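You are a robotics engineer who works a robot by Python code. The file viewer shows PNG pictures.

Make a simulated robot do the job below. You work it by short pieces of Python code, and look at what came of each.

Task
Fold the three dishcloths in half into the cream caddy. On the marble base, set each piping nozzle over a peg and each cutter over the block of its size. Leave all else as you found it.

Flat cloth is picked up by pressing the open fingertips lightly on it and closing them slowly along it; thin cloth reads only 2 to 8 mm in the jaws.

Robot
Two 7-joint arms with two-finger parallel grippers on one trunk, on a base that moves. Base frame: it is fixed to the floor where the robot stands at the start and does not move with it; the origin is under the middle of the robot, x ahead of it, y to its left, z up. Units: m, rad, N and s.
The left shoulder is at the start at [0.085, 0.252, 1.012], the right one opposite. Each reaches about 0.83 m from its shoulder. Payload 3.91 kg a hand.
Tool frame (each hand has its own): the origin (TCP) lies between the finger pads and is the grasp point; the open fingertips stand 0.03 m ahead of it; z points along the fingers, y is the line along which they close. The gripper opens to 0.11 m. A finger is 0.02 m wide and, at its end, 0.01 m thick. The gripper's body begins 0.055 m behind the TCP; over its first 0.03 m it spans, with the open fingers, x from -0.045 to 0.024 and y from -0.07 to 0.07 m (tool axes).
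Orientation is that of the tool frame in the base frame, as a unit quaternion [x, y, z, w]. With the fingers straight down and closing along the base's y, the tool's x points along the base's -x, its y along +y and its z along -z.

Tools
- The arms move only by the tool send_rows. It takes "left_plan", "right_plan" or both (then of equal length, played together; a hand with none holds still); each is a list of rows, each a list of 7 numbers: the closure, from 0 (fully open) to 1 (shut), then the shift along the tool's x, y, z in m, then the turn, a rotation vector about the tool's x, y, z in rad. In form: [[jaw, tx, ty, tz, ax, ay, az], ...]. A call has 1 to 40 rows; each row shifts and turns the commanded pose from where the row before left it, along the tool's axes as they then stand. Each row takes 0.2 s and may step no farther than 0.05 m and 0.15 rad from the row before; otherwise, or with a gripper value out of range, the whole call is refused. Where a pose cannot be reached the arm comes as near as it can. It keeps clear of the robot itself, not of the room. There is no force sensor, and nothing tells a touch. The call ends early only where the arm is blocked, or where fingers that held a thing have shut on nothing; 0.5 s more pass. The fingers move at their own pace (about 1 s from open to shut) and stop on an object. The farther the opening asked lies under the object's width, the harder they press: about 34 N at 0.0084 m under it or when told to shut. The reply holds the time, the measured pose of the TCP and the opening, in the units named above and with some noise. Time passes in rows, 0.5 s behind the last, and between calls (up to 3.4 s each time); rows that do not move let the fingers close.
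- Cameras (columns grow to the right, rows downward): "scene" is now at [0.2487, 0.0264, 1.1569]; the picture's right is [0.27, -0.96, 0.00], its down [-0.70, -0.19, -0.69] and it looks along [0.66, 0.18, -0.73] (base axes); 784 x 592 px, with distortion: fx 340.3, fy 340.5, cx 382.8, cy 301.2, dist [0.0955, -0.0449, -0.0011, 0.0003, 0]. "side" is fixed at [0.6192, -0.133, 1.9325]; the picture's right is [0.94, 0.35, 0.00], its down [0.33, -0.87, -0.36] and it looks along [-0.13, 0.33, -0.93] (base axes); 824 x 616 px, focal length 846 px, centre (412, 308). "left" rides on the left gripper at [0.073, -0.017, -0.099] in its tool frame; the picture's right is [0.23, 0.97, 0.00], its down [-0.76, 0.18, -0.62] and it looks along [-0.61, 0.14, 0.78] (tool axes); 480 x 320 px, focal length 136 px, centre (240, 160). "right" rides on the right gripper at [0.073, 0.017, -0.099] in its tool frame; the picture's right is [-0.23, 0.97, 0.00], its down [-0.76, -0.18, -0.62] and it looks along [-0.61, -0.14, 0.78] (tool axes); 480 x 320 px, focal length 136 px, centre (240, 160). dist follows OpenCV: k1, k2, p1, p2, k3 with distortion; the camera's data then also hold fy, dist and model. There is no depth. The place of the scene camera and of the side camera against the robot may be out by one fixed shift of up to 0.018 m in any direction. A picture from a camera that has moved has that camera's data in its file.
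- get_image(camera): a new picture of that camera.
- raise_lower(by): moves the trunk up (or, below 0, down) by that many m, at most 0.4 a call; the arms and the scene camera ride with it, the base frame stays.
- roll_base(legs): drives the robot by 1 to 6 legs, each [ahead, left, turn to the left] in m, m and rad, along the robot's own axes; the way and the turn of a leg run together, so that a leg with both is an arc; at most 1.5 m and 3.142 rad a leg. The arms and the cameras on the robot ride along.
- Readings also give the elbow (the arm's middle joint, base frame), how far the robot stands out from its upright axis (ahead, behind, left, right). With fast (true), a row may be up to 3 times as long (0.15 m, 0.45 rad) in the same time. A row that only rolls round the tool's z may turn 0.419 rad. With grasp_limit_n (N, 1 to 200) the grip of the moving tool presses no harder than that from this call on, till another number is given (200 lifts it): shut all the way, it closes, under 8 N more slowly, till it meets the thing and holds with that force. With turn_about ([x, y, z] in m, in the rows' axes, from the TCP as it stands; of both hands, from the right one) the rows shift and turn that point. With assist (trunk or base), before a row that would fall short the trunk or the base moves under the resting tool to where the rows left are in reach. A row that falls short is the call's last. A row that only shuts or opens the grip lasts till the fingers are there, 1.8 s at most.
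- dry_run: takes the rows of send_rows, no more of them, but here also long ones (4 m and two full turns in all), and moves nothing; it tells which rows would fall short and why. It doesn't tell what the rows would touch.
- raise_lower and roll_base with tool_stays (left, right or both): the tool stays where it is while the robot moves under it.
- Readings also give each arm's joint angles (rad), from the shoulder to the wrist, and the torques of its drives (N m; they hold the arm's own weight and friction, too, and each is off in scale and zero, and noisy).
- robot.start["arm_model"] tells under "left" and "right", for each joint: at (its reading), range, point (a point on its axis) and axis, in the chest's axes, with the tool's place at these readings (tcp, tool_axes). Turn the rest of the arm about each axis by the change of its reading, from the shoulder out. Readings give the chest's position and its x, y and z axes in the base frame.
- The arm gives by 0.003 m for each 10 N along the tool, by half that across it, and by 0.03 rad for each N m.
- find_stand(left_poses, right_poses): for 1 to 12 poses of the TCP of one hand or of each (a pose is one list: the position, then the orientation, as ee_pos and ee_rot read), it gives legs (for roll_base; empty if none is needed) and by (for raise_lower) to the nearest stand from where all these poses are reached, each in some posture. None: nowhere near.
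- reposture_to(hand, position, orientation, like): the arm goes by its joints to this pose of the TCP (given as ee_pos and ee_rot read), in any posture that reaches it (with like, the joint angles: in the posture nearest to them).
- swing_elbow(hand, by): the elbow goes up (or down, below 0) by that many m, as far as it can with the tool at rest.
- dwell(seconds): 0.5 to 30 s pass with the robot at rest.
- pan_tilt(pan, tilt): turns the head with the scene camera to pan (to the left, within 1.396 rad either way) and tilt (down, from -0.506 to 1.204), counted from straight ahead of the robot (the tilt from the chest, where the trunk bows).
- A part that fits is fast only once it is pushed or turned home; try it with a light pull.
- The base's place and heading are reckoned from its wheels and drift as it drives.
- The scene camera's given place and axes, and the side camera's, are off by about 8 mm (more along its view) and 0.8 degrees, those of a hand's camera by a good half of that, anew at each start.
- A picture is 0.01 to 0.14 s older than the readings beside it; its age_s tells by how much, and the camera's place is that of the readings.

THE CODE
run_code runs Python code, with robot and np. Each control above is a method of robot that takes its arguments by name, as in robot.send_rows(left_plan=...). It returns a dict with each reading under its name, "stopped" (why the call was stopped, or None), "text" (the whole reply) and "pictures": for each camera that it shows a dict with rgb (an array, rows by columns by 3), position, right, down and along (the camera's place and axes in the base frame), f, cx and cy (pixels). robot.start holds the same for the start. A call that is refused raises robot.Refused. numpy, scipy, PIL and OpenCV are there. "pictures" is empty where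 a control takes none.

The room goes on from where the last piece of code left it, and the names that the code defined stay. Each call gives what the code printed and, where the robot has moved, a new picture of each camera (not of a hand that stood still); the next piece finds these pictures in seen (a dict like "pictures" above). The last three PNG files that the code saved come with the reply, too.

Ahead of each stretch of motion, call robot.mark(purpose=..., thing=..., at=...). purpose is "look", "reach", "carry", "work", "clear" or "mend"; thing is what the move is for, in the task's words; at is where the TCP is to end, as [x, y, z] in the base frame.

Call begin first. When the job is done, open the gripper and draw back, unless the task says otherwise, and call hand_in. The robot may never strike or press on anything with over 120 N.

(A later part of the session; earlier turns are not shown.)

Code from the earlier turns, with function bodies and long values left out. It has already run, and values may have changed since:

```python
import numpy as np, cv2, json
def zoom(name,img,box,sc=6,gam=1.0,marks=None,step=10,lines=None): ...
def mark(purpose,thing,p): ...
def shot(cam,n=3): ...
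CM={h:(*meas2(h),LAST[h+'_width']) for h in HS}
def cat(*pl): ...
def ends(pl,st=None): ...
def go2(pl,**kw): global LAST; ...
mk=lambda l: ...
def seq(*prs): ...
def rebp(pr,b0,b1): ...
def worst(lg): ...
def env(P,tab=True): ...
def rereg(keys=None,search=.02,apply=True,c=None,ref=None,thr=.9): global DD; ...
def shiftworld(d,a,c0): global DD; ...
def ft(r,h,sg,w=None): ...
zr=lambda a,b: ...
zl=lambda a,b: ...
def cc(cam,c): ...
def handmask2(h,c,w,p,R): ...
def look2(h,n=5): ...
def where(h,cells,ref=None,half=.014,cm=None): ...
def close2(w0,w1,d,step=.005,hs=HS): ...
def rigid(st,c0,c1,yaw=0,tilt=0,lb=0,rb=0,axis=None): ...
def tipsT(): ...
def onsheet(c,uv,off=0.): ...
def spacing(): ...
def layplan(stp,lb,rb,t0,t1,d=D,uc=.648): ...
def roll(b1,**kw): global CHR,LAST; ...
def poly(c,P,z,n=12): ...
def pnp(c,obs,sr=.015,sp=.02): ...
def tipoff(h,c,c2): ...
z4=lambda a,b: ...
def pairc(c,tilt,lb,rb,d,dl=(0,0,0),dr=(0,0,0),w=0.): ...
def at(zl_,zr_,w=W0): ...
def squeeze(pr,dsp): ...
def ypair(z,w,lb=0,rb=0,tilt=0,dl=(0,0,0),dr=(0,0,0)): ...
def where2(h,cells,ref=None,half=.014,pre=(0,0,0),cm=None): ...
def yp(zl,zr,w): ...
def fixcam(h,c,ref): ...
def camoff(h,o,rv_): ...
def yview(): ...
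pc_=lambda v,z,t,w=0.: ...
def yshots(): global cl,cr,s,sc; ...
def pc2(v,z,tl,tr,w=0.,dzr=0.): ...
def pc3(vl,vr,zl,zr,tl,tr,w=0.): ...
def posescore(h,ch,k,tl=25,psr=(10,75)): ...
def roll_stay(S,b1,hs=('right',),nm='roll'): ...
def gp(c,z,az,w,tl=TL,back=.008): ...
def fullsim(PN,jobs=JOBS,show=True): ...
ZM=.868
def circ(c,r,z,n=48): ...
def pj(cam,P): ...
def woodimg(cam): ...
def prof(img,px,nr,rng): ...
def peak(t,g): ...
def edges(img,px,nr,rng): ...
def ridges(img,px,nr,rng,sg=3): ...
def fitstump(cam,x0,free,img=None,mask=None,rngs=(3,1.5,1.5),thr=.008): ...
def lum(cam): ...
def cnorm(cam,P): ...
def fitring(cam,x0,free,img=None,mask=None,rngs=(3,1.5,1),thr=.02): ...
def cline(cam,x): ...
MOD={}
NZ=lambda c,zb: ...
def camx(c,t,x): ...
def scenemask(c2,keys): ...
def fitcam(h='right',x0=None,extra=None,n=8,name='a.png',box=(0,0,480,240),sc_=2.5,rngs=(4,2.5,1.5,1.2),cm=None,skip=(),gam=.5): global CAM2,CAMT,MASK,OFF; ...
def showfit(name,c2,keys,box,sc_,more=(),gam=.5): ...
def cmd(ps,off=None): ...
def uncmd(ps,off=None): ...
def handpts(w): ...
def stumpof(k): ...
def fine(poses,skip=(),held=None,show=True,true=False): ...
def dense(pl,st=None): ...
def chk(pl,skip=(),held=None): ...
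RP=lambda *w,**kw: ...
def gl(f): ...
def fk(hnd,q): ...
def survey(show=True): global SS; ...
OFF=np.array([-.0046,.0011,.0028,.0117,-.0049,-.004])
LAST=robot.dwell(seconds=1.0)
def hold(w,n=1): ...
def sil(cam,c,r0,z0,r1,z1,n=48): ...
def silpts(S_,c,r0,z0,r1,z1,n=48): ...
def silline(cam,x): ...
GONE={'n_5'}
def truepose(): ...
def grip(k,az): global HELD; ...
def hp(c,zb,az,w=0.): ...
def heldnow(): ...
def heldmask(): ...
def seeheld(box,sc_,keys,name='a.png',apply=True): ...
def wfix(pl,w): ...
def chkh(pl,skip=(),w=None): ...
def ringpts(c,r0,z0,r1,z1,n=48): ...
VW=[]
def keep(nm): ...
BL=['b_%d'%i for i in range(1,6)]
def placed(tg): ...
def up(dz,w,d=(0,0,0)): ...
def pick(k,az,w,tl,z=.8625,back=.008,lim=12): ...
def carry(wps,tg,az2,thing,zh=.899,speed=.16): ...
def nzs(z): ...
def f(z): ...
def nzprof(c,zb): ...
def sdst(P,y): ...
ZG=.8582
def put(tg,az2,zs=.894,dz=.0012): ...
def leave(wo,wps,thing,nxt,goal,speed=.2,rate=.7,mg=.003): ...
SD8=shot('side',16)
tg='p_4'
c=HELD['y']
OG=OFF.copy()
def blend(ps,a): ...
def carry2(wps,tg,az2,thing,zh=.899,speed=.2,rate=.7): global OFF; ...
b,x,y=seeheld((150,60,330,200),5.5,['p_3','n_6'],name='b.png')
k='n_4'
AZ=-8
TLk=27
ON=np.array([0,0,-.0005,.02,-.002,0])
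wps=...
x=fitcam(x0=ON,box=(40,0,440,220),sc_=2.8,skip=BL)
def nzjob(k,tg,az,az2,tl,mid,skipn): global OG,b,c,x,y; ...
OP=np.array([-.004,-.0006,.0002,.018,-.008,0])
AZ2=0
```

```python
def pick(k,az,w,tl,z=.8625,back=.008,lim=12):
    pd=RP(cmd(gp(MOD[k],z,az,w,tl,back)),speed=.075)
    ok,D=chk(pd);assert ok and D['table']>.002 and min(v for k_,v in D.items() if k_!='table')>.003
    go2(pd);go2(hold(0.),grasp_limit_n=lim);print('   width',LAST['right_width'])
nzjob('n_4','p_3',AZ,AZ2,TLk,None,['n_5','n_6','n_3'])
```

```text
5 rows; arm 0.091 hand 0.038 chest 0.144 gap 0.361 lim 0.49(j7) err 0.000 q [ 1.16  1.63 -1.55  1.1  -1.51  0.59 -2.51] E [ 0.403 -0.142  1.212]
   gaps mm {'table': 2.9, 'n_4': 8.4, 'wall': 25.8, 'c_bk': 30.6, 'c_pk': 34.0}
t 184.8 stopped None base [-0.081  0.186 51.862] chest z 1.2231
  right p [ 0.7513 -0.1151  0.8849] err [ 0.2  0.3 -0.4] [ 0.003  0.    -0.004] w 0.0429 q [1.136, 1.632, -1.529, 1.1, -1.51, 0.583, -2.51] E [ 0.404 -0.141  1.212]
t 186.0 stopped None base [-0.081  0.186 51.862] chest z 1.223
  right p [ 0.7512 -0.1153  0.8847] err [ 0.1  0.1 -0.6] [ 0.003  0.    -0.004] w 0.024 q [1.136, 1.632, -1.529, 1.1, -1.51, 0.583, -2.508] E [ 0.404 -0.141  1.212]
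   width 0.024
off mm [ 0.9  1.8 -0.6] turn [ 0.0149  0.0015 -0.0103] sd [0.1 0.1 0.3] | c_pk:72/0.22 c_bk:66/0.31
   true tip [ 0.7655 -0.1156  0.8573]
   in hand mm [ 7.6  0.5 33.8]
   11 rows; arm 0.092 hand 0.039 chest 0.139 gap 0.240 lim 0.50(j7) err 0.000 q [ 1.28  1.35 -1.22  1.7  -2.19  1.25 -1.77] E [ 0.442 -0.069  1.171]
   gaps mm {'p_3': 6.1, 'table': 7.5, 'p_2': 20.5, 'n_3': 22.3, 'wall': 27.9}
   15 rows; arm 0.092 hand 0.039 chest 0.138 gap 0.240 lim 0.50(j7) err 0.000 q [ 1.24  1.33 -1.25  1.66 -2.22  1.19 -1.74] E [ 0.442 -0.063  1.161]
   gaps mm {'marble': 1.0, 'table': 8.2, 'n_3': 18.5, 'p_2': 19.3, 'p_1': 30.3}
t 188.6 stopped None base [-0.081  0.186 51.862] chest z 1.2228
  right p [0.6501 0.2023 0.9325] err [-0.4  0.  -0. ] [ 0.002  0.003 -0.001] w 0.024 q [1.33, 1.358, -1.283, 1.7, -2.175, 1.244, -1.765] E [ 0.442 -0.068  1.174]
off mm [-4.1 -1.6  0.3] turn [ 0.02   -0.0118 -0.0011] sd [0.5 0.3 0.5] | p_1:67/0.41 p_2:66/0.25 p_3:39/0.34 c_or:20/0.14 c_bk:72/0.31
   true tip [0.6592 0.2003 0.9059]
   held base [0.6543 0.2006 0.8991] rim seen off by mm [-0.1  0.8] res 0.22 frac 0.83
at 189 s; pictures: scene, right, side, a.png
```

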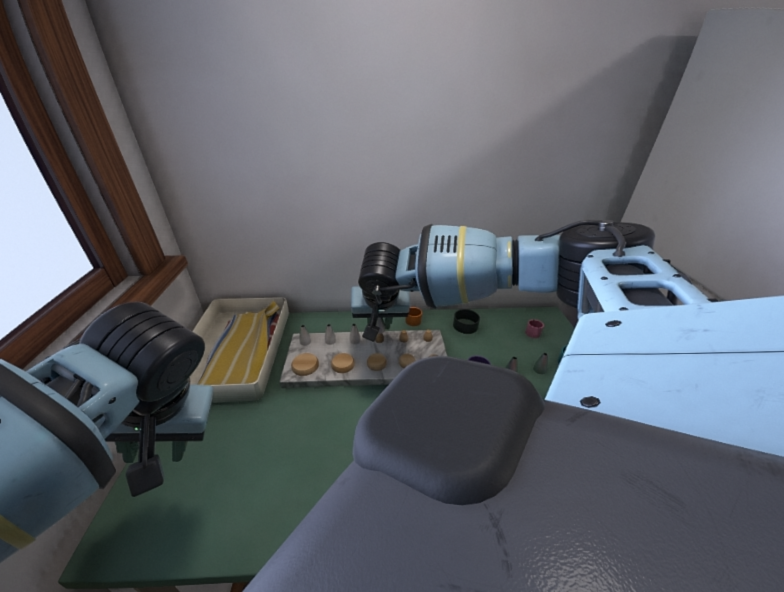

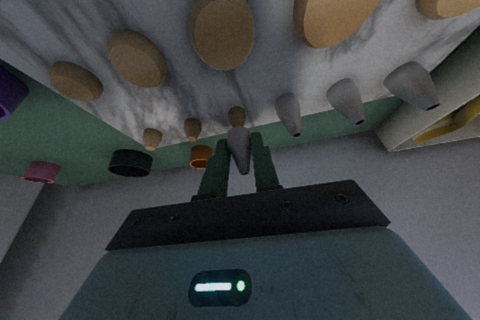

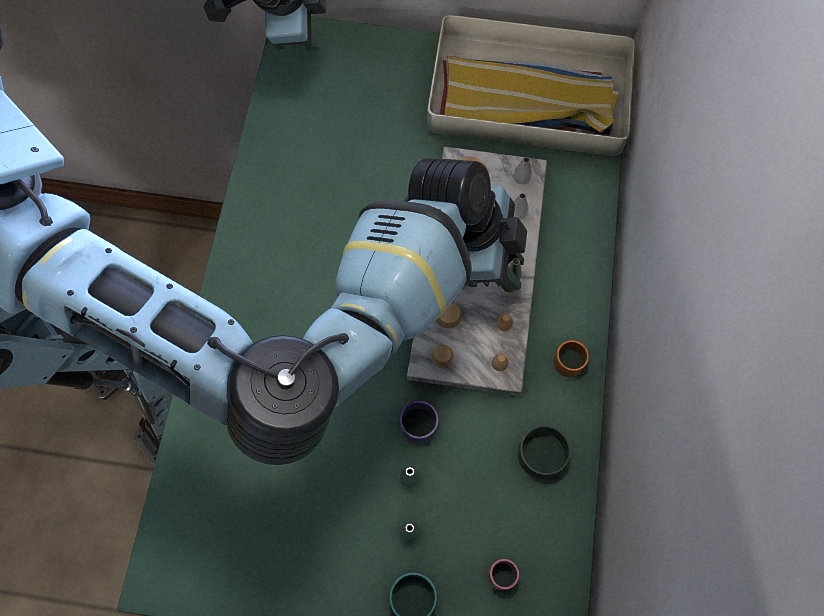

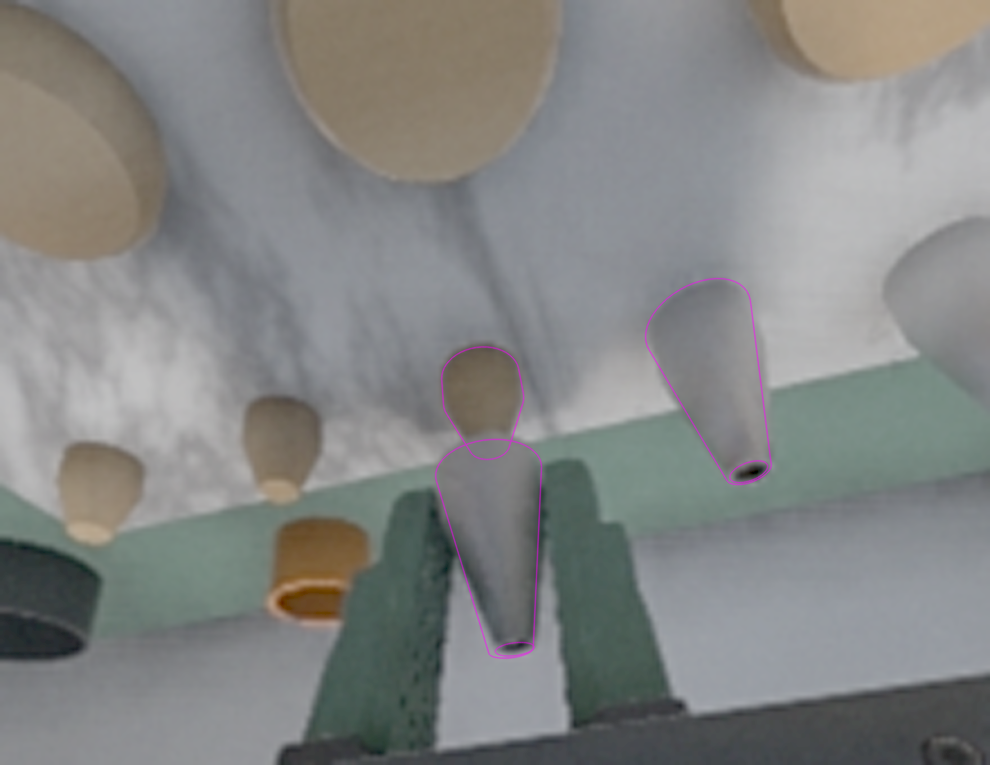

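```python
put('p_3',AZ2)
x=fitcam(extra=heldmask(),name=None,skip=BL+['p_3','n_5','n_6','n_3']);keep('p3 down');b,x,y=seeheld((150,60,330,200),5.5,['p_2','n_3'],name='b.png')
placed('p_3');k='n_1';ON=np.array([.0005,-.001,-.0012,.022,0,0])
def wpsto(k,az,tl,w=.042,zh=.908,back=.011,on=None):
    on=ON if on is None else on;p,R,_=CM['right'];t0=(p+.03*R[:,2])[:2];T_=MOD[k][:2];d=(T_-t0)/np.linalg.norm(T_-t0)
    tl0=np.degrees(np.arccos(-R[2,2]));az0=np.degrees(np.arctan2(R[1,2],R[0,2]))
    return [up(.03,max(w-.004,CM['right'][2])),up(.056,w,.012*d),cmd(gp((t0+T_)/2,.946,(az+az0)/2,w,(tl+tl0)/2,back),(OFF+on)/2),cmd(gp(T_-.03*d,zh+.02,az,w,tl,back),on),cmd(gp(T_,zh,az,w,tl,back),on)]
for az,tl in((-12,25),(-12,15),(-25,20),(-25,12),(0,15)):
    print(az,tl);sv=CM['right'];CM['right']=(*sv[:2],.036)
    pl=RP(*wpsto(k,az,tl),cmd(gp(MOD[k],ZG,az,.042,tl,.011),ON),speed=.2);chk(pl);CM['right']=sv
```

```text
4 rows; arm 0.123 hand 0.140 chest 0.138 gap 0.241 lim 0.65(j5) err 0.000 q [ 1.29  1.33 -1.31  1.66 -2.21  1.19 -1.74] E [ 0.444 -0.061  1.165]
   gaps mm {'marble': 1.2, 'n_3': 18.5, 'table': 18.7, 'p_2': 23.4, 'b_3': 42.1}
t 189.6 stopped None base [-0.081  0.186 51.862] chest z 1.2229
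  right p [0.6504 0.2033 0.9029] err [-0.4 -0.   0.3] [ 0.004 -0.002 -0.   ] w 0.024 q [1.281, 1.328, -1.302, 1.66, -2.211, 1.183, -1.738] E [ 0.443 -0.061  1.164]
off mm [-1.8 -2.  -1.3] turn [ 0.0171 -0.0136 -0.0029] sd [1.  0.7 0.8] | p_1:72/0.67 p_2:58/0.31 c_or:4/0.13 c_bk:70/0.28
   true tip [0.6619 0.2009 0.8747]
   held base [0.6567 0.2011 0.8678] rim seen off by mm [-2.1  1.6] res 0.45 frac 1.00
-12 25
   11 rows; arm 0.046 hand 0.140 chest 0.133 gap 0.241 lim 0.40(j4) err 0.000 q [ 1.26  2.   -1.76  2.03 -2.33  0.74 -1.51] E [ 0.326 -0.21   1.276]
   gaps mm {'table': 3.0, 'n_4': 5.4, 'n_1': 7.4, 'c_pu': 8.7, 'marble': 8.9}
-12 15
   11 rows; arm 0.048 hand 0.140 chest 0.134 gap 0.241 lim 0.49(j2) err 0.000 q [ 1.25  1.98 -1.69  1.93 -1.93  0.76 -1.85] E [ 0.331 -0.206  1.276]
   gaps mm {'table': 4.7, 'n_4': 5.4, 'n_1': 7.3, 'c_pu': 8.9, 'marble': 8.9}
-25 20
   11 rows; arm 0.051 hand 0.140 chest 0.135 gap 0.241 lim 0.46(j4) err 0.000 q [ 1.23  1.96 -1.68  1.98 -2.12  0.85 -1.44] E [ 0.337 -0.202  1.272]
   gaps mm {'table': 3.8, 'n_4': 5.4, 'c_pu': 6.3, 'n_1': 6.9, 'marble': 8.9}
-25 12
   11 rows; arm 0.052 hand 0.140 chest 0.135 gap 0.241 lim 0.52(j2) err 0.000 q [ 1.25  1.95 -1.66  1.89 -1.84  0.85 -1.69] E [ 0.339 -0.201  1.271]
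   gaps mm {'table': 5.2, 'n_4': 5.4, 'n_1': 6.9, 'c_pu': 7.5, 'marble': 8.9}
0 15
   11 rows; arm 0.045 hand 0.140 chest 0.133 gap 0.241 lim 0.47(j2) err 0.000 q [ 1.25  2.   -1.71  1.92 -1.88  0.69 -2.11] E [ 0.326 -0.209  1.278]
   gaps mm {'table': 4.6, 'n_4': 5.4, 'n_1': 7.8, 'marble': 8.9, 'c_pu': 10.0}
at 190 s; pictures: scene, right, side, b.png
```

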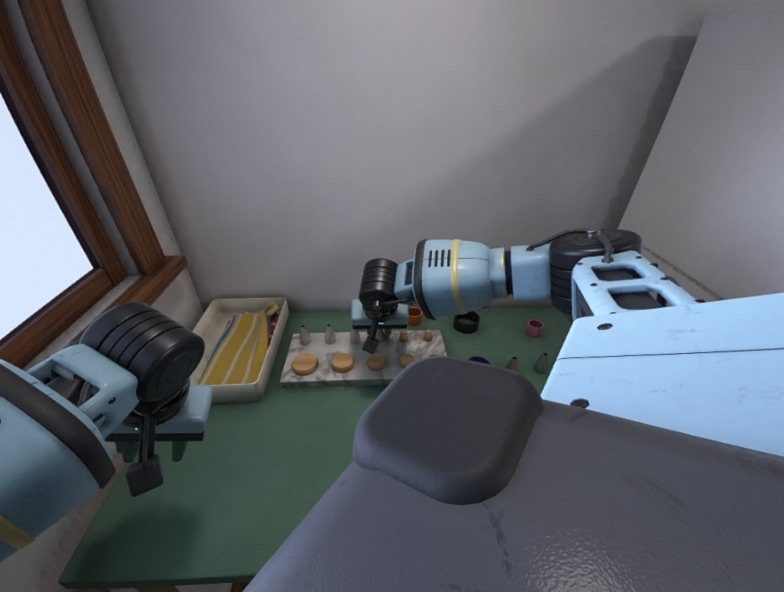

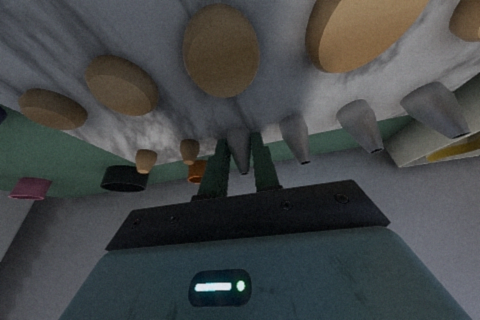

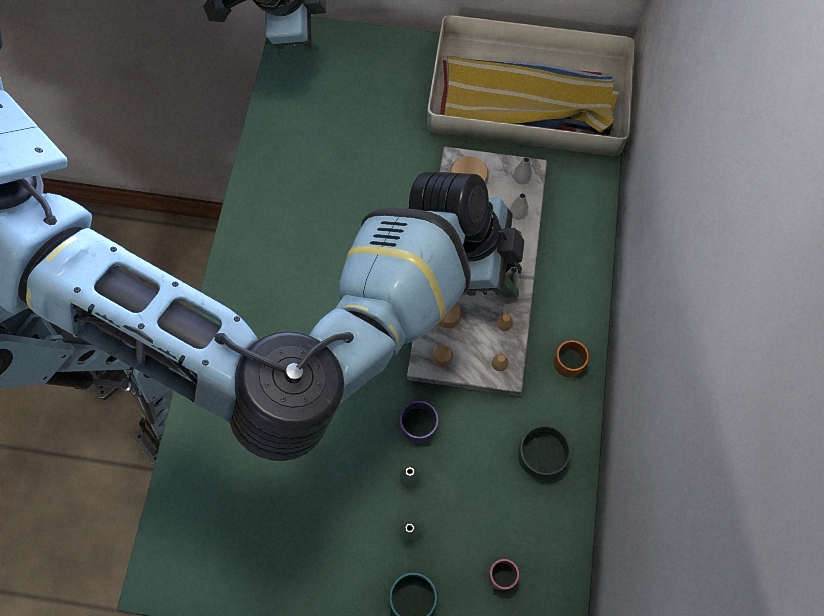

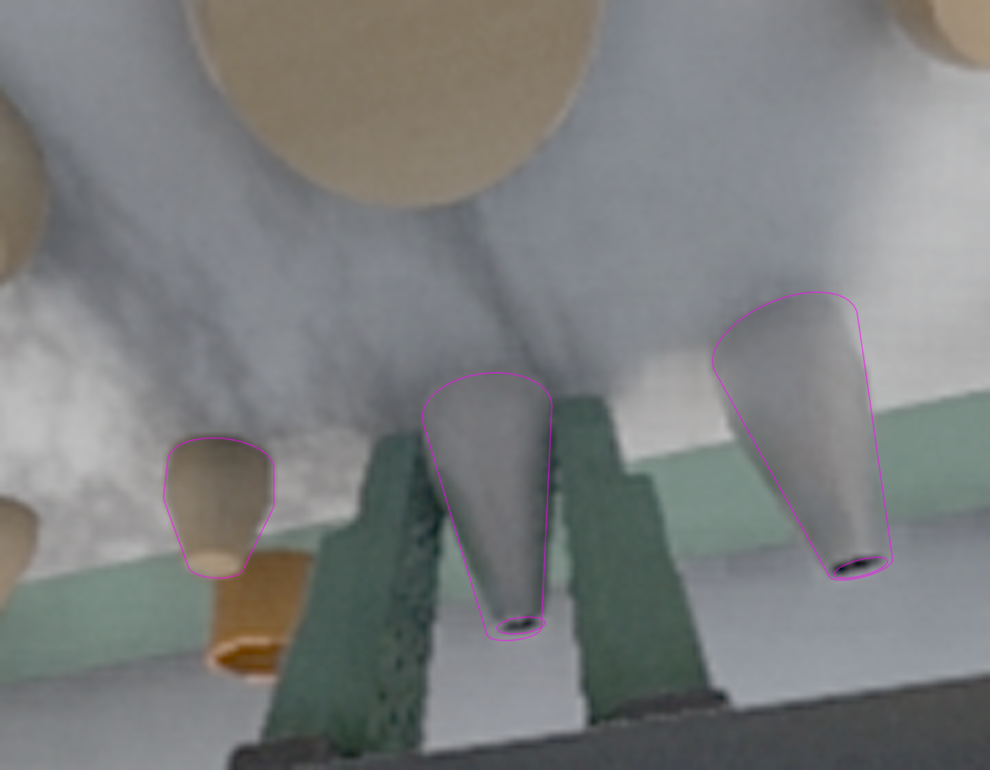

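```python
OFF=VW[-2]['x'].copy();VW[-1]['x']=OFF.copy();AZ=-8;TLk=22
leave(.036,wpsto(k,AZ,TLk),'piping nozzle','piping nozzle',cmd(gp(MOD[k],ZG,AZ,.042,TLk,.011),ON))
x=fitcam(x0=ON,box=(40,0,440,220),sc_=2.8,skip=BL);keep('n1 hover')
```

```text
10 rows; arm 0.045 hand 0.140 chest 0.132 gap 0.241 lim 0.44(j4) err 0.000 q [ 1.24  2.11 -1.61  2.07 -2.05  0.77 -1.82] E [ 0.3   -0.22   1.301]
   gaps mm {'n_4': 5.7, 'marble': 10.3, 'n_3': 14.1, 'p_2': 18.8, 'n_1': 19.7}
   15 rows; arm 0.045 hand 0.140 chest 0.132 gap 0.241 lim 0.44(j4) err 0.000 q [ 1.26  2.01 -1.75  2.   -2.2   0.7  -1.69] E [ 0.324 -0.211  1.278]
   gaps mm {'table': 5.2, 'n_4': 5.7, 'n_1': 7.6, 'c_pu': 9.8, 'marble': 10.3}
t 190.2 stopped None base [-0.081  0.186 51.862] chest z 1.2228
  right p [0.6503 0.2033 0.9027] err [-0.5 -0.   0.1] [ 0.004 -0.002 -0.   ] w 0.036 q [1.281, 1.328, -1.302, 1.662, -2.211, 1.183, -1.738] E [ 0.443 -0.061  1.164]
t 192.7 stopped None base [-0.081  0.186 51.862] chest z 1.2241
  right p [ 0.5526 -0.0694  0.9368] err [-0.3  0.1 -0.2] [ 0.001 -0.003  0.006] w 0.0419 q [1.244, 2.105, -1.618, 2.068, -2.056, 0.77, -1.824] E [ 0.3  -0.22  1.3 ]
off mm [-0.4 -1.3 -0.7] turn [ 0.0196  0.005  -0.0029] sd [0.2 0.2 0.2] | p_1:65/0.74 c_or:72/0.19 c_pu:72/0.14 c_te:72/0.13 c_bk:11/0.20 n_1:16/0.43
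   true tip [ 0.5634 -0.0728  0.9084]
at 193 s; pictures: scene, right, side, a.png
```

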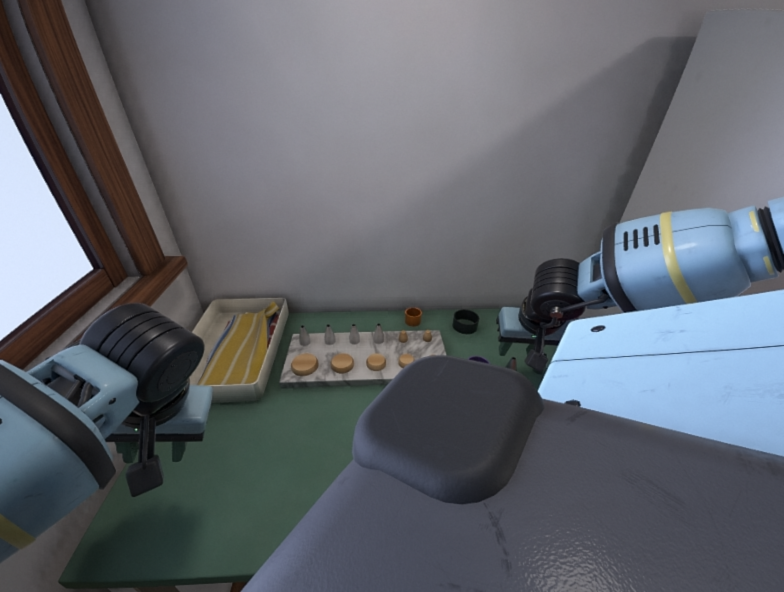

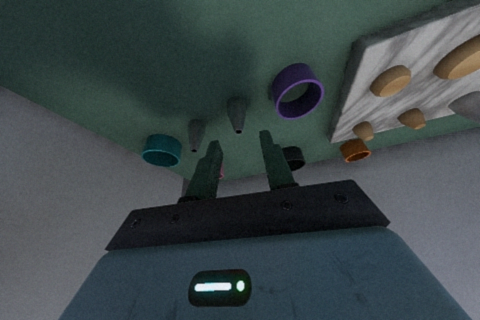

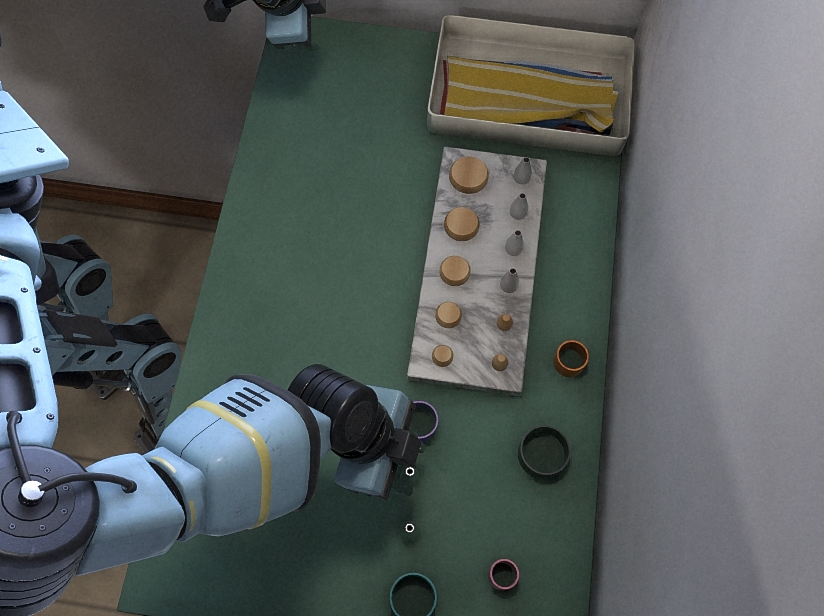

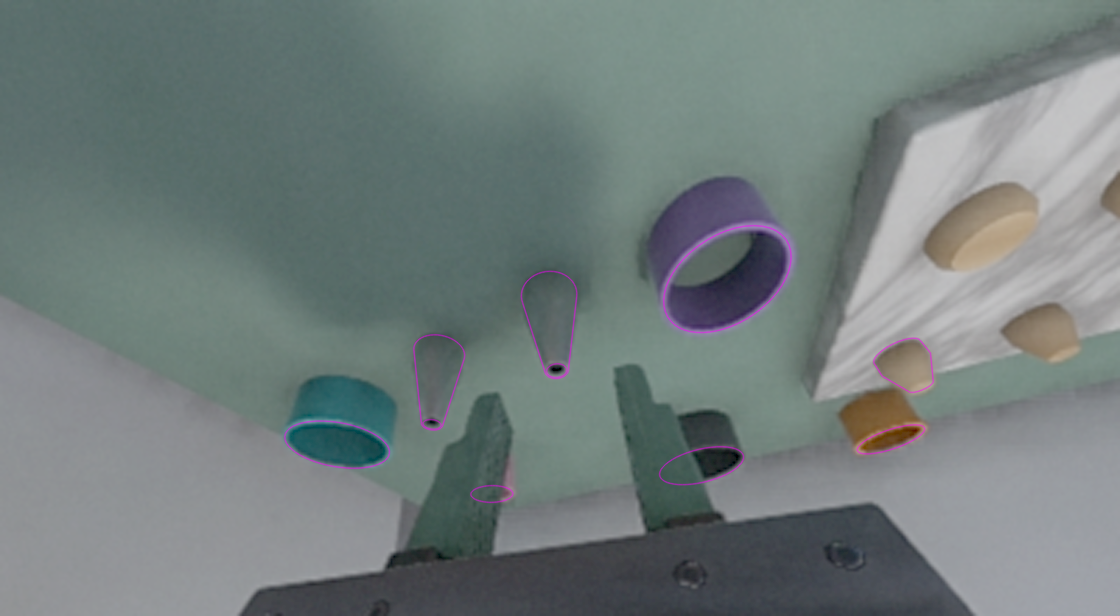

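```python
OP=np.array([-.0035,-.001,0.,.019,-.008,0]);AZ2=-2
nzjob('n_1','p_2',AZ,AZ2,TLk,None,['n_5','n_6','n_3','n_4'])
```

```text
5 rows; arm 0.046 hand 0.190 chest 0.133 gap 0.394 lim 0.45(j4) err 0.000 q [ 1.26  2.01 -1.75  2.   -2.21  0.69 -1.69] E [ 0.324 -0.211  1.277]
   gaps mm {'table': 3.8, 'c_pu': 8.2, 'n_1': 8.8, 'n_2': 19.9, 'marble': 79.9}
t 194.1 stopped None base [-0.081  0.186 51.862] chest z 1.2241
  right p [ 0.5534 -0.0692  0.8861] err [-0.3  0.1 -0.5] [-0.002  0.002  0.006] w 0.0419 q [1.241, 1.998, -1.742, 1.998, -2.208, 0.688, -1.684] E [ 0.326 -0.209  1.279]
t 195.3 stopped None base [-0.081  0.186 51.862] chest z 1.2241
  right p [ 0.5535 -0.0692  0.886 ] err [-0.2  0.2 -0.6] [-0.002  0.002  0.004] w 0.025 q [1.239, 1.998, -1.742, 1.998, -2.21, 0.688, -1.681] E [ 0.326 -0.209  1.279]
   width 0.025
off mm [-0.8 -0.4 -0.9] turn [ 0.0158  0.0111 -0.0062] sd [0.2 0.2 0.1] | p_1:64/0.44 p_2:79/0.22 c_or:40/1.03 c_pu:72/0.41 c_te:72/0.18
   true tip [ 0.564  -0.0716  0.8574]
   in hand mm [ 5.7 -1.  35.1]
   9 rows; arm 0.050 hand 0.134 chest 0.134 gap 0.282 lim 0.45(j4) err 0.000 q [ 1.28  1.48 -1.26  1.7  -2.03  1.21 -1.86] E [ 0.429 -0.101  1.192]
   gaps mm {'table': 7.1, 'p_2': 8.0, 'c_pu': 16.6, 'p_1': 19.9, 'n_4': 23.9}
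   14 rows; arm 0.050 hand 0.134 chest 0.134 gap 0.282 lim 0.45(j4) err 0.000 q [ 1.24  1.45 -1.3   1.67 -2.07  1.14 -1.83] E [ 0.431 -0.095  1.184]
   gaps mm {'marble': 1.0, 'table': 7.6, 'c_pu': 18.0, 'n_4': 18.1, 'p_1': 21.0}
t 197.5 stopped None base [-0.081  0.186 51.862] chest z 1.2239
  right p [0.6502 0.1469 0.9338] err [-0.4 -0.1 -0. ] [-0.    -0.002  0.   ] w 0.025 q [1.285, 1.477, -1.269, 1.702, -2.037, 1.203, -1.861] E [ 0.428 -0.102  1.193]
off mm [-3.6 -0.9  0.1] turn [0.0158 0.0048 0.0065] sd [0.5 0.2 0.5] | p_1:65/0.37 p_2:36/0.08 c_pu:47/0.19 c_bk:72/0.38
   true tip [0.6575 0.145  0.906 ]
   held base [0.6539 0.1453 0.8991] rim seen off by mm [-1.3  0.4] res 0.24 frac 1.00
at 198 s; pictures: scene, right, side, a.png
```

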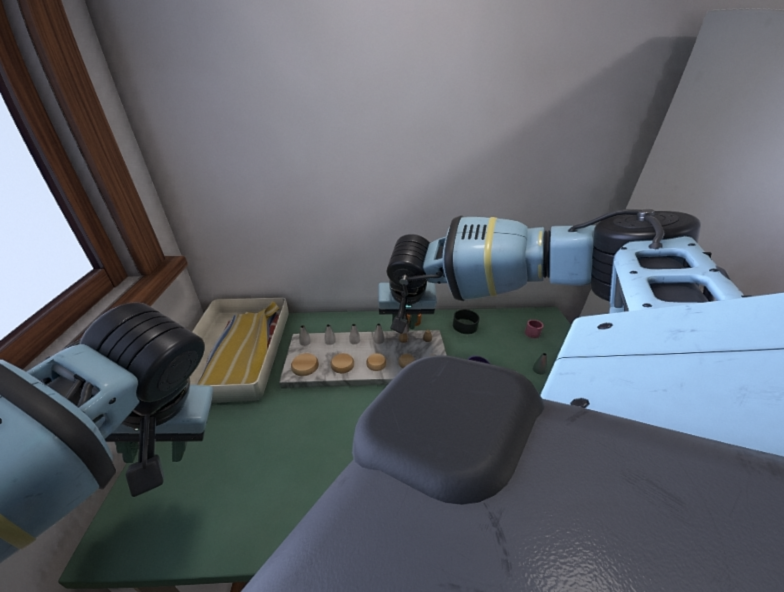

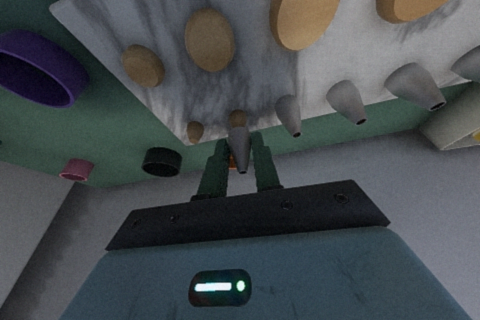

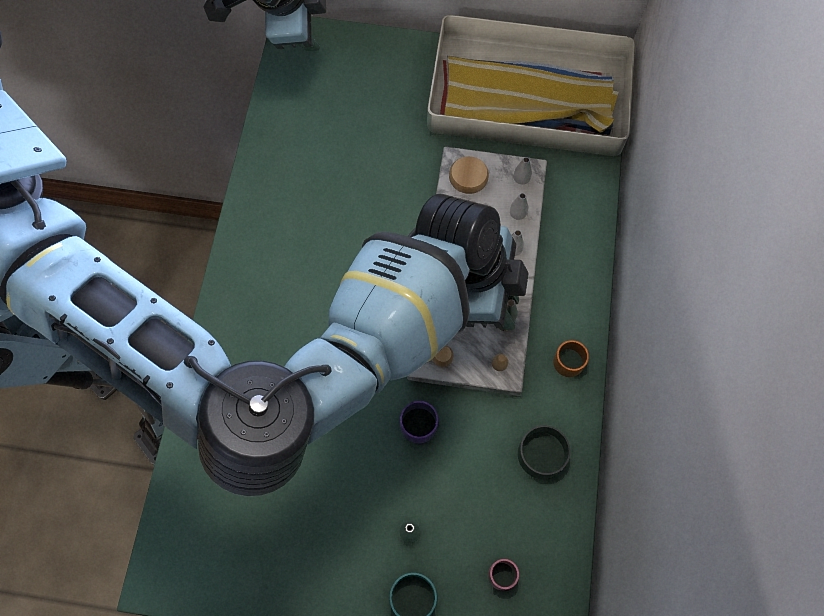

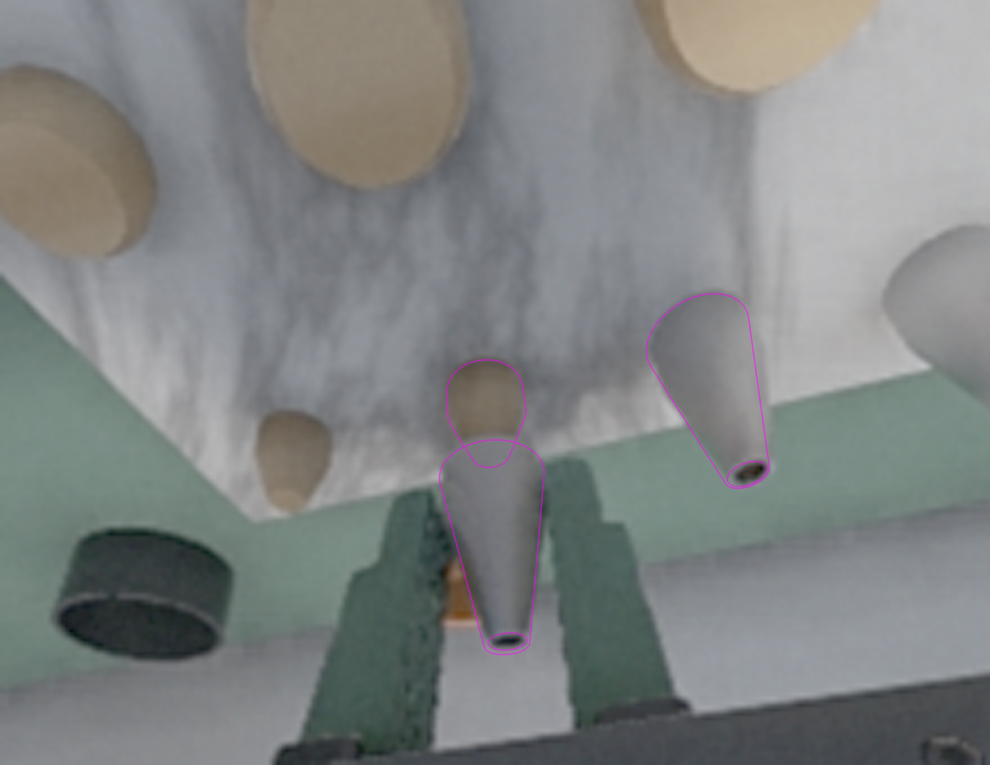

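```python
put('p_2',AZ2)
sv=OFF.copy();x=fitcam(extra=heldmask(),name=None,skip=BL+['p_2','n_5','n_6','n_3','n_4']);keep('p2 down');b,x,y=seeheld((150,60,330,200),5.5,['p_1','n_4'],name='b.png');OFF=sv
placed('p_2');k='n_2';ON=np.array([0,-.0005,-.0012,.019,.005,-.003])
for az,tl in((-8,22),(-20,22),(-30,25)):
    print(az,tl);sv=CM['right'];CM['right']=(*sv[:2],.036)
    pl=RP(*wpsto(k,az,tl),cmd(gp(MOD[k],ZG,az,.042,tl,.011),ON),speed=.2);chk(pl);CM['right']=sv
```

```text
5 rows; arm 0.130 hand 0.135 chest 0.141 gap 0.282 lim 0.78(j5) err 0.000 q [ 1.24  1.45 -1.3   1.68 -2.08  1.13 -1.81] E [ 0.431 -0.096  1.184]
   gaps mm {'marble': 1.2, 'n_4': 18.2, 'table': 18.7, 'p_1': 23.4, 'b_2': 45.4}
t 198.7 stopped None base [-0.081  0.186 51.862] chest z 1.2239
  right p [0.6496 0.1471 0.9043] err [-0.7  0.2  0.5] [-0.003  0.001  0.001] w 0.025 q [1.237, 1.449, -1.293, 1.674, -2.084, 1.138, -1.813] E [ 0.43  -0.095  1.184]
off mm [-3.8 -1.1  0.2] turn [0.0123 0.0054 0.0086] sd [0.5 0.4 0.4] | p_1:49/0.27 c_or:15/0.37 c_pu:34/0.34 c_bk:72/0.30
   true tip [0.657  0.1449 0.8767]
   held base [0.6536 0.1453 0.8698] rim seen off by mm [-1.4  0.5] res 0.17 frac 1.00
-8 22
   12 rows; arm 0.037 hand 0.123 chest 0.128 gap 0.283 lim 0.38(j2) err 0.000 q [ 1.28  2.08 -1.84  1.87 -2.06  0.54 -1.93] E [ 0.303 -0.222  1.286]
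   gaps mm {'table': 5.0, 'n_1': 5.8, 'n_2': 7.9, 'marble': 10.8, 'n_4': 14.2}
-20 22
   11 rows; arm 0.040 hand 0.128 chest 0.130 gap 0.282 lim 0.41(j2) err 0.000 q [ 1.26  2.05 -1.8   1.89 -2.11  0.65 -1.66] E [ 0.311 -0.218  1.284]
   gaps mm {'table': 5.0, 'n_1': 5.8, 'n_2': 7.2, 'marble': 11.5, 'n_4': 14.3}
-30 25
   11 rows; arm 0.043 hand 0.135 chest 0.131 gap 0.282 lim 0.43(j2) err 0.000 q [ 1.25  2.02 -1.79  1.92 -2.23  0.75 -1.37] E [ 0.319 -0.213  1.281]
   gaps mm {'table': 4.5, 'n_1': 5.8, 'n_2': 6.6, 'marble': 11.4, 'n_4': 14.3}
at 199 s; pictures: scene, right, side, b.png
```

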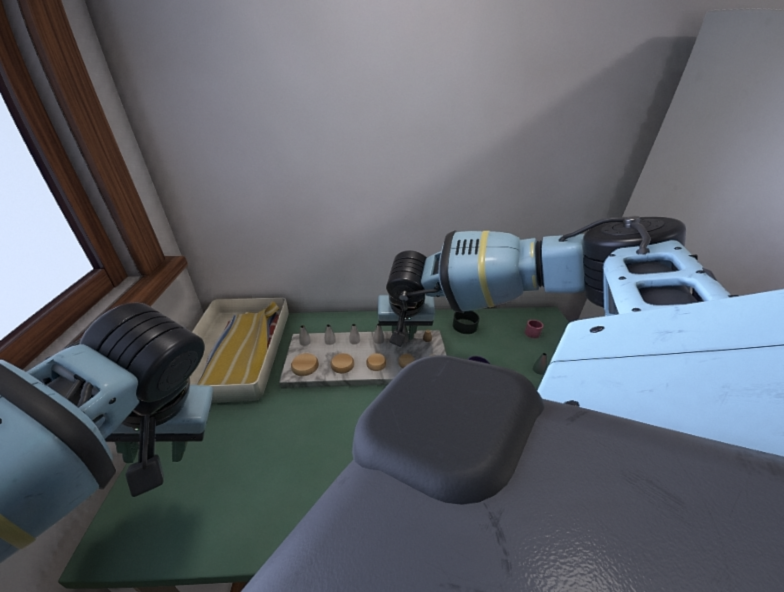

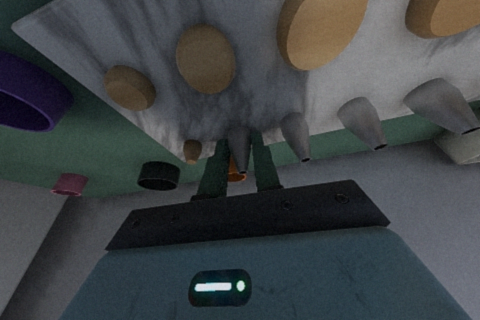

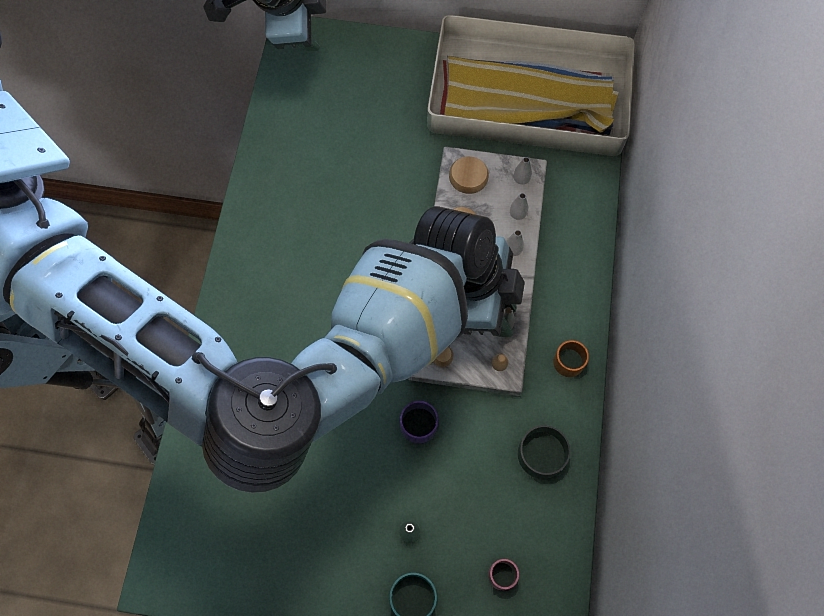

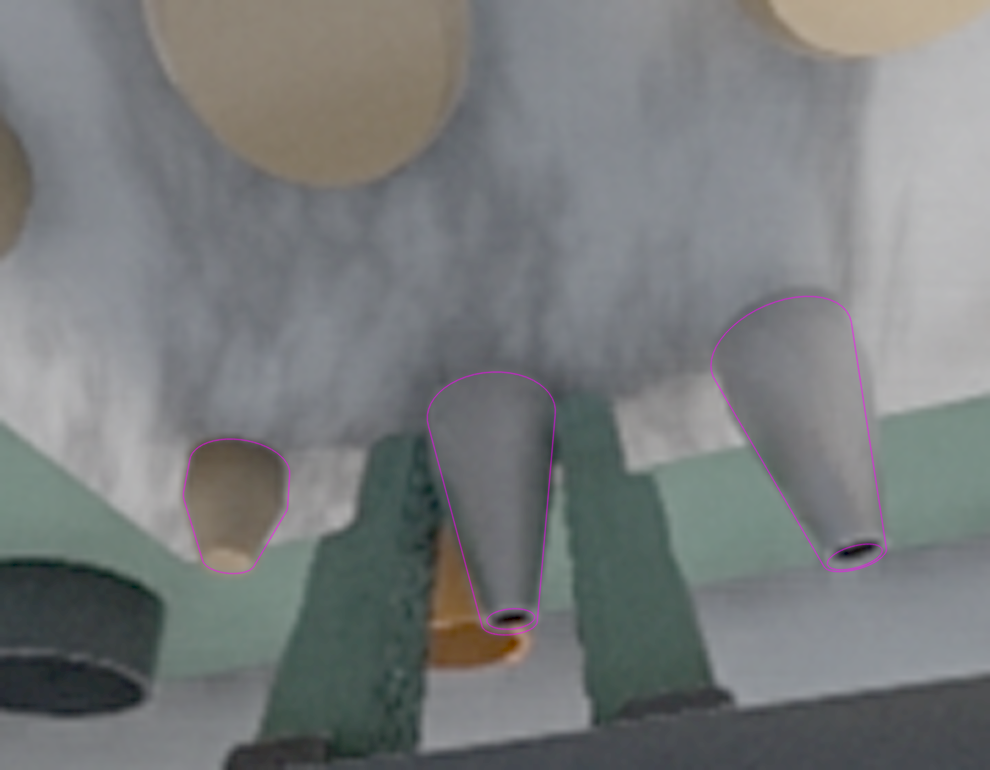

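```python
AZ=-18;TLk=22
leave(.036,wpsto(k,AZ,TLk),'piping nozzle','piping nozzle',cmd(gp(MOD[k],ZG,AZ,.042,TLk,.011),ON))
x=fitcam(x0=ON,box=(40,0,440,220),sc_=2.8,skip=BL);keep('n2 hover')
```

```text
10 rows; arm 0.040 hand 0.127 chest 0.130 gap 0.282 lim 0.41(j2) err 0.000 q [ 1.24  2.16 -1.67  1.95 -1.96  0.71 -1.83] E [ 0.286 -0.225  1.309]
   gaps mm {'n_1': 5.8, 'marble': 11.3, 'n_4': 14.2, 'p_1': 19.1, 'n_2': 19.2}
   15 rows; arm 0.040 hand 0.127 chest 0.130 gap 0.282 lim 0.41(j2) err 0.000 q [ 1.27  2.06 -1.81  1.88 -2.1   0.63 -1.7 ] E [ 0.31  -0.219  1.284]
   gaps mm {'table': 5.0, 'n_1': 5.8, 'n_2': 7.3, 'marble': 11.3, 'n_4': 14.2}
t 199.3 stopped None base [-0.081  0.186 51.862] chest z 1.2239
  right p [0.6499 0.1472 0.9032] err [-0.4  0.2 -0.6] [-0.002 -0.002  0.001] w 0.0358 q [1.236, 1.449, -1.295, 1.674, -2.087, 1.134, -1.81] E [ 0.43  -0.095  1.184]
t 201.8 stopped None base [-0.081  0.186 51.862] chest z 1.2233
  right p [ 0.5634 -0.1355  0.9362] err [ 0.1 -0.6 -0.7] [ 0.005 -0.001  0.   ] w 0.0419 q [1.286, 2.161, -1.695, 1.946, -1.967, 0.724, -1.854] E [ 0.282 -0.229  1.302]
off mm [ 1.3 -0.9 -0.4] turn [ 0.0212  0.0035 -0.0008] sd [0.2 0.2 0.2] | p_1:35/0.70 c_pk:54/0.16 c_or:72/0.12 c_pu:51/0.14 c_te:31/0.30 c_bk:72/0.22 n_2:16/0.11
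   true tip [ 0.5756 -0.1402  0.9081]
at 202 s; pictures: scene, right, side, a.png
```

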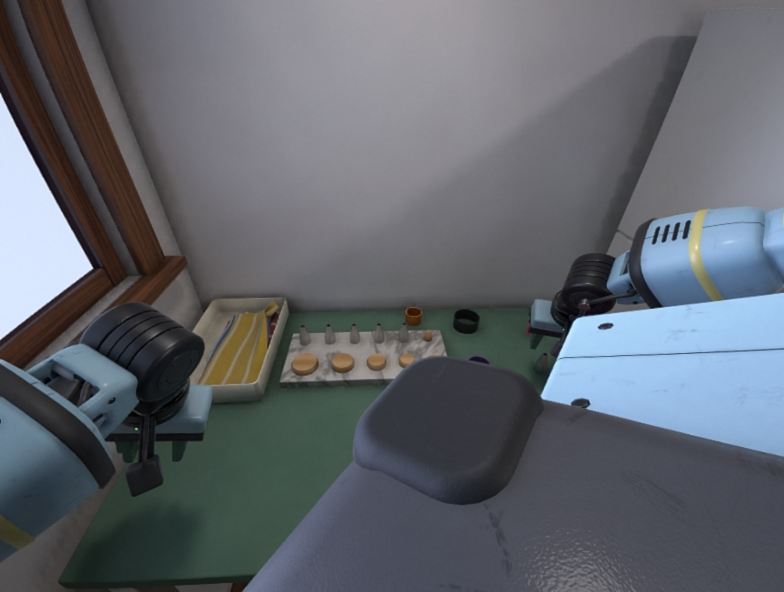

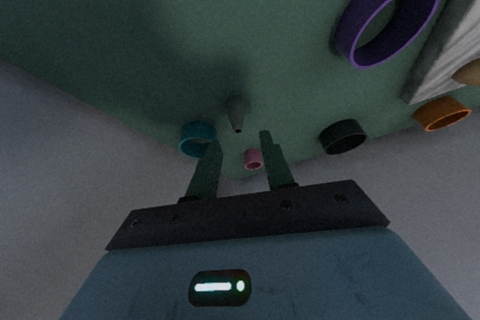

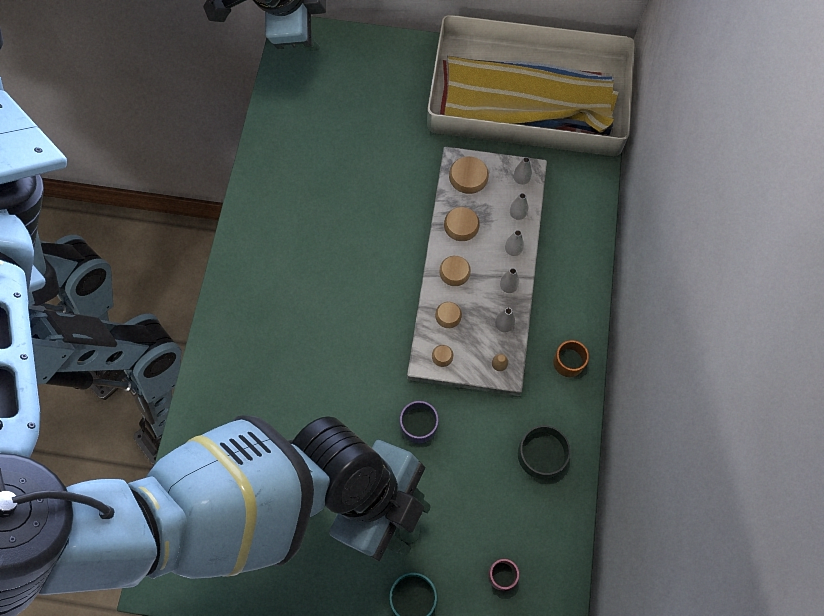

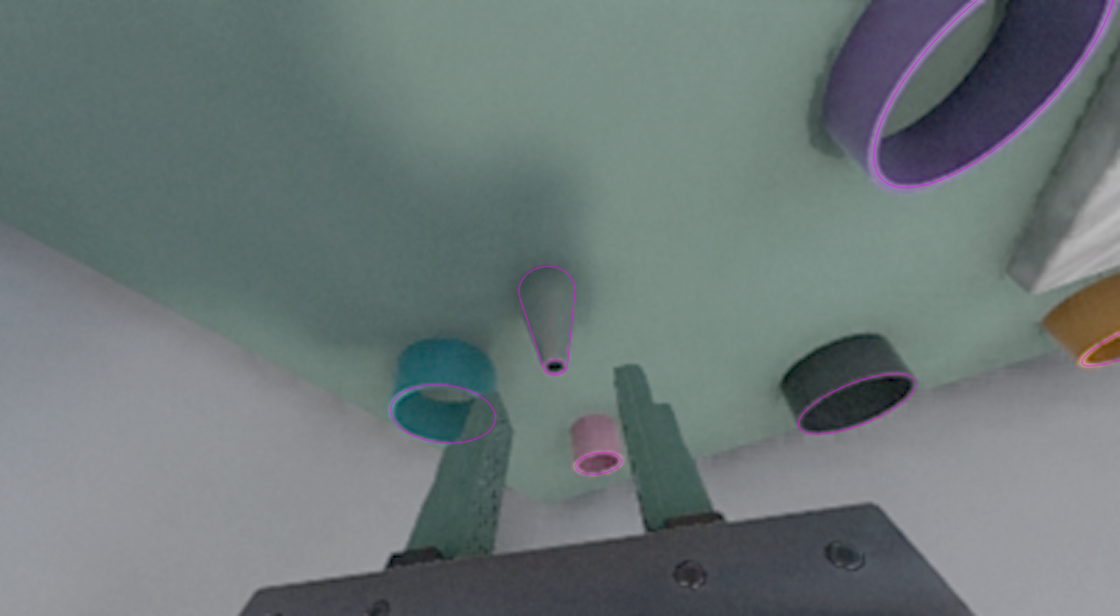

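```python
OP=np.array([-.003,-.001,0.,.017,0,0.003]);AZ2=-6
nzjob('n_2','p_1',AZ,AZ2,TLk,None,['n_5','n_6','n_3','n_4','n_1'])
```

```text
5 rows; arm 0.037 hand 0.127 chest 0.130 gap 0.398 lim 0.42(j2) err 0.000 q [ 1.31  2.06 -1.83  1.89 -2.11  0.66 -1.71] E [ 0.306 -0.222  1.279]
   gaps mm {'table': 3.8, 'n_2': 8.8, 'c_te': 15.4, 'c_pu': 58.8, 'c_pk': 93.2}
t 203.1 stopped None base [-0.081  0.186 51.862] chest z 1.2233
  right p [ 0.5623 -0.1346  0.8858] err [ 0.3 -0.2 -0.5] [ 0.006 -0.004  0.006] w 0.0419 q [1.319, 2.063, -1.84, 1.887, -2.11, 0.646, -1.719] E [ 0.305 -0.222  1.279]
t 204.4 stopped None base [-0.081  0.186 51.862] chest z 1.2233
  right p [ 0.5623 -0.1347  0.8859] err [ 0.3 -0.3 -0.4] [-0.001 -0.005 -0.001] w 0.0246 q [1.319, 2.061, -1.838, 1.888, -2.117, 0.654, -1.709] E [ 0.305 -0.222  1.278]
   width 0.0246
off mm [ 0.9 -1.5 -1.1] turn [ 0.0226  0.0023 -0.0023] sd [0.3 0.2 0.2] | c_or:31/0.14 c_pu:44/0.13 c_te:26/0.13 c_bk:43/0.18
   true tip [ 0.5742 -0.1403  0.8572]
   in hand mm [ 6.5  0.9 34.5]
   9 rows; arm 0.039 hand 0.128 chest 0.131 gap 0.322 lim 0.43(j2) err 0.000 q [ 1.31  1.61 -1.37  1.74 -2.01  1.11 -1.83] E [ 0.409 -0.134  1.214]
   gaps mm {'p_1': 6.7, 'table': 7.0, 'c_te': 21.9, 'n_1': 24.4, 'marble': 29.8}
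   14 rows; arm 0.039 hand 0.128 chest 0.131 gap 0.322 lim 0.43(j2) err 0.000 q [ 1.28  1.58 -1.41  1.71 -2.05  1.04 -1.79] E [ 0.414 -0.126  1.206]
   gaps mm {'marble': 1.0, 'table': 8.0, 'n_1': 17.6, 'c_te': 23.8, 'c_pu': 43.0}
t 206.6 stopped None base [-0.081  0.186 51.862] chest z 1.2237
  right p [0.6508 0.0914 0.9329] err [ 0.3  0.2 -0.5] [-0.001  0.001 -0.005] w 0.0246 q [1.299, 1.604, -1.354, 1.738, -2.014, 1.115, -1.826] E [ 0.41  -0.133  1.214]
off mm [-3.4 -0.4  0.6] turn [0.0166 0.0094 0.0027] sd [0.2 0.2 0.3] | p_1:37/0.17 c_pk:72/0.18 c_pu:72/0.25 c_te:32/0.22 c_bk:36/0.26
   true tip [0.6586 0.0892 0.9057]
   held base [0.6544 0.0901 0.8992] rim seen off by mm [-1.1  0.6] res 0.32 frac 1.00
at 207 s; pictures: scene, right, side, a.png
```

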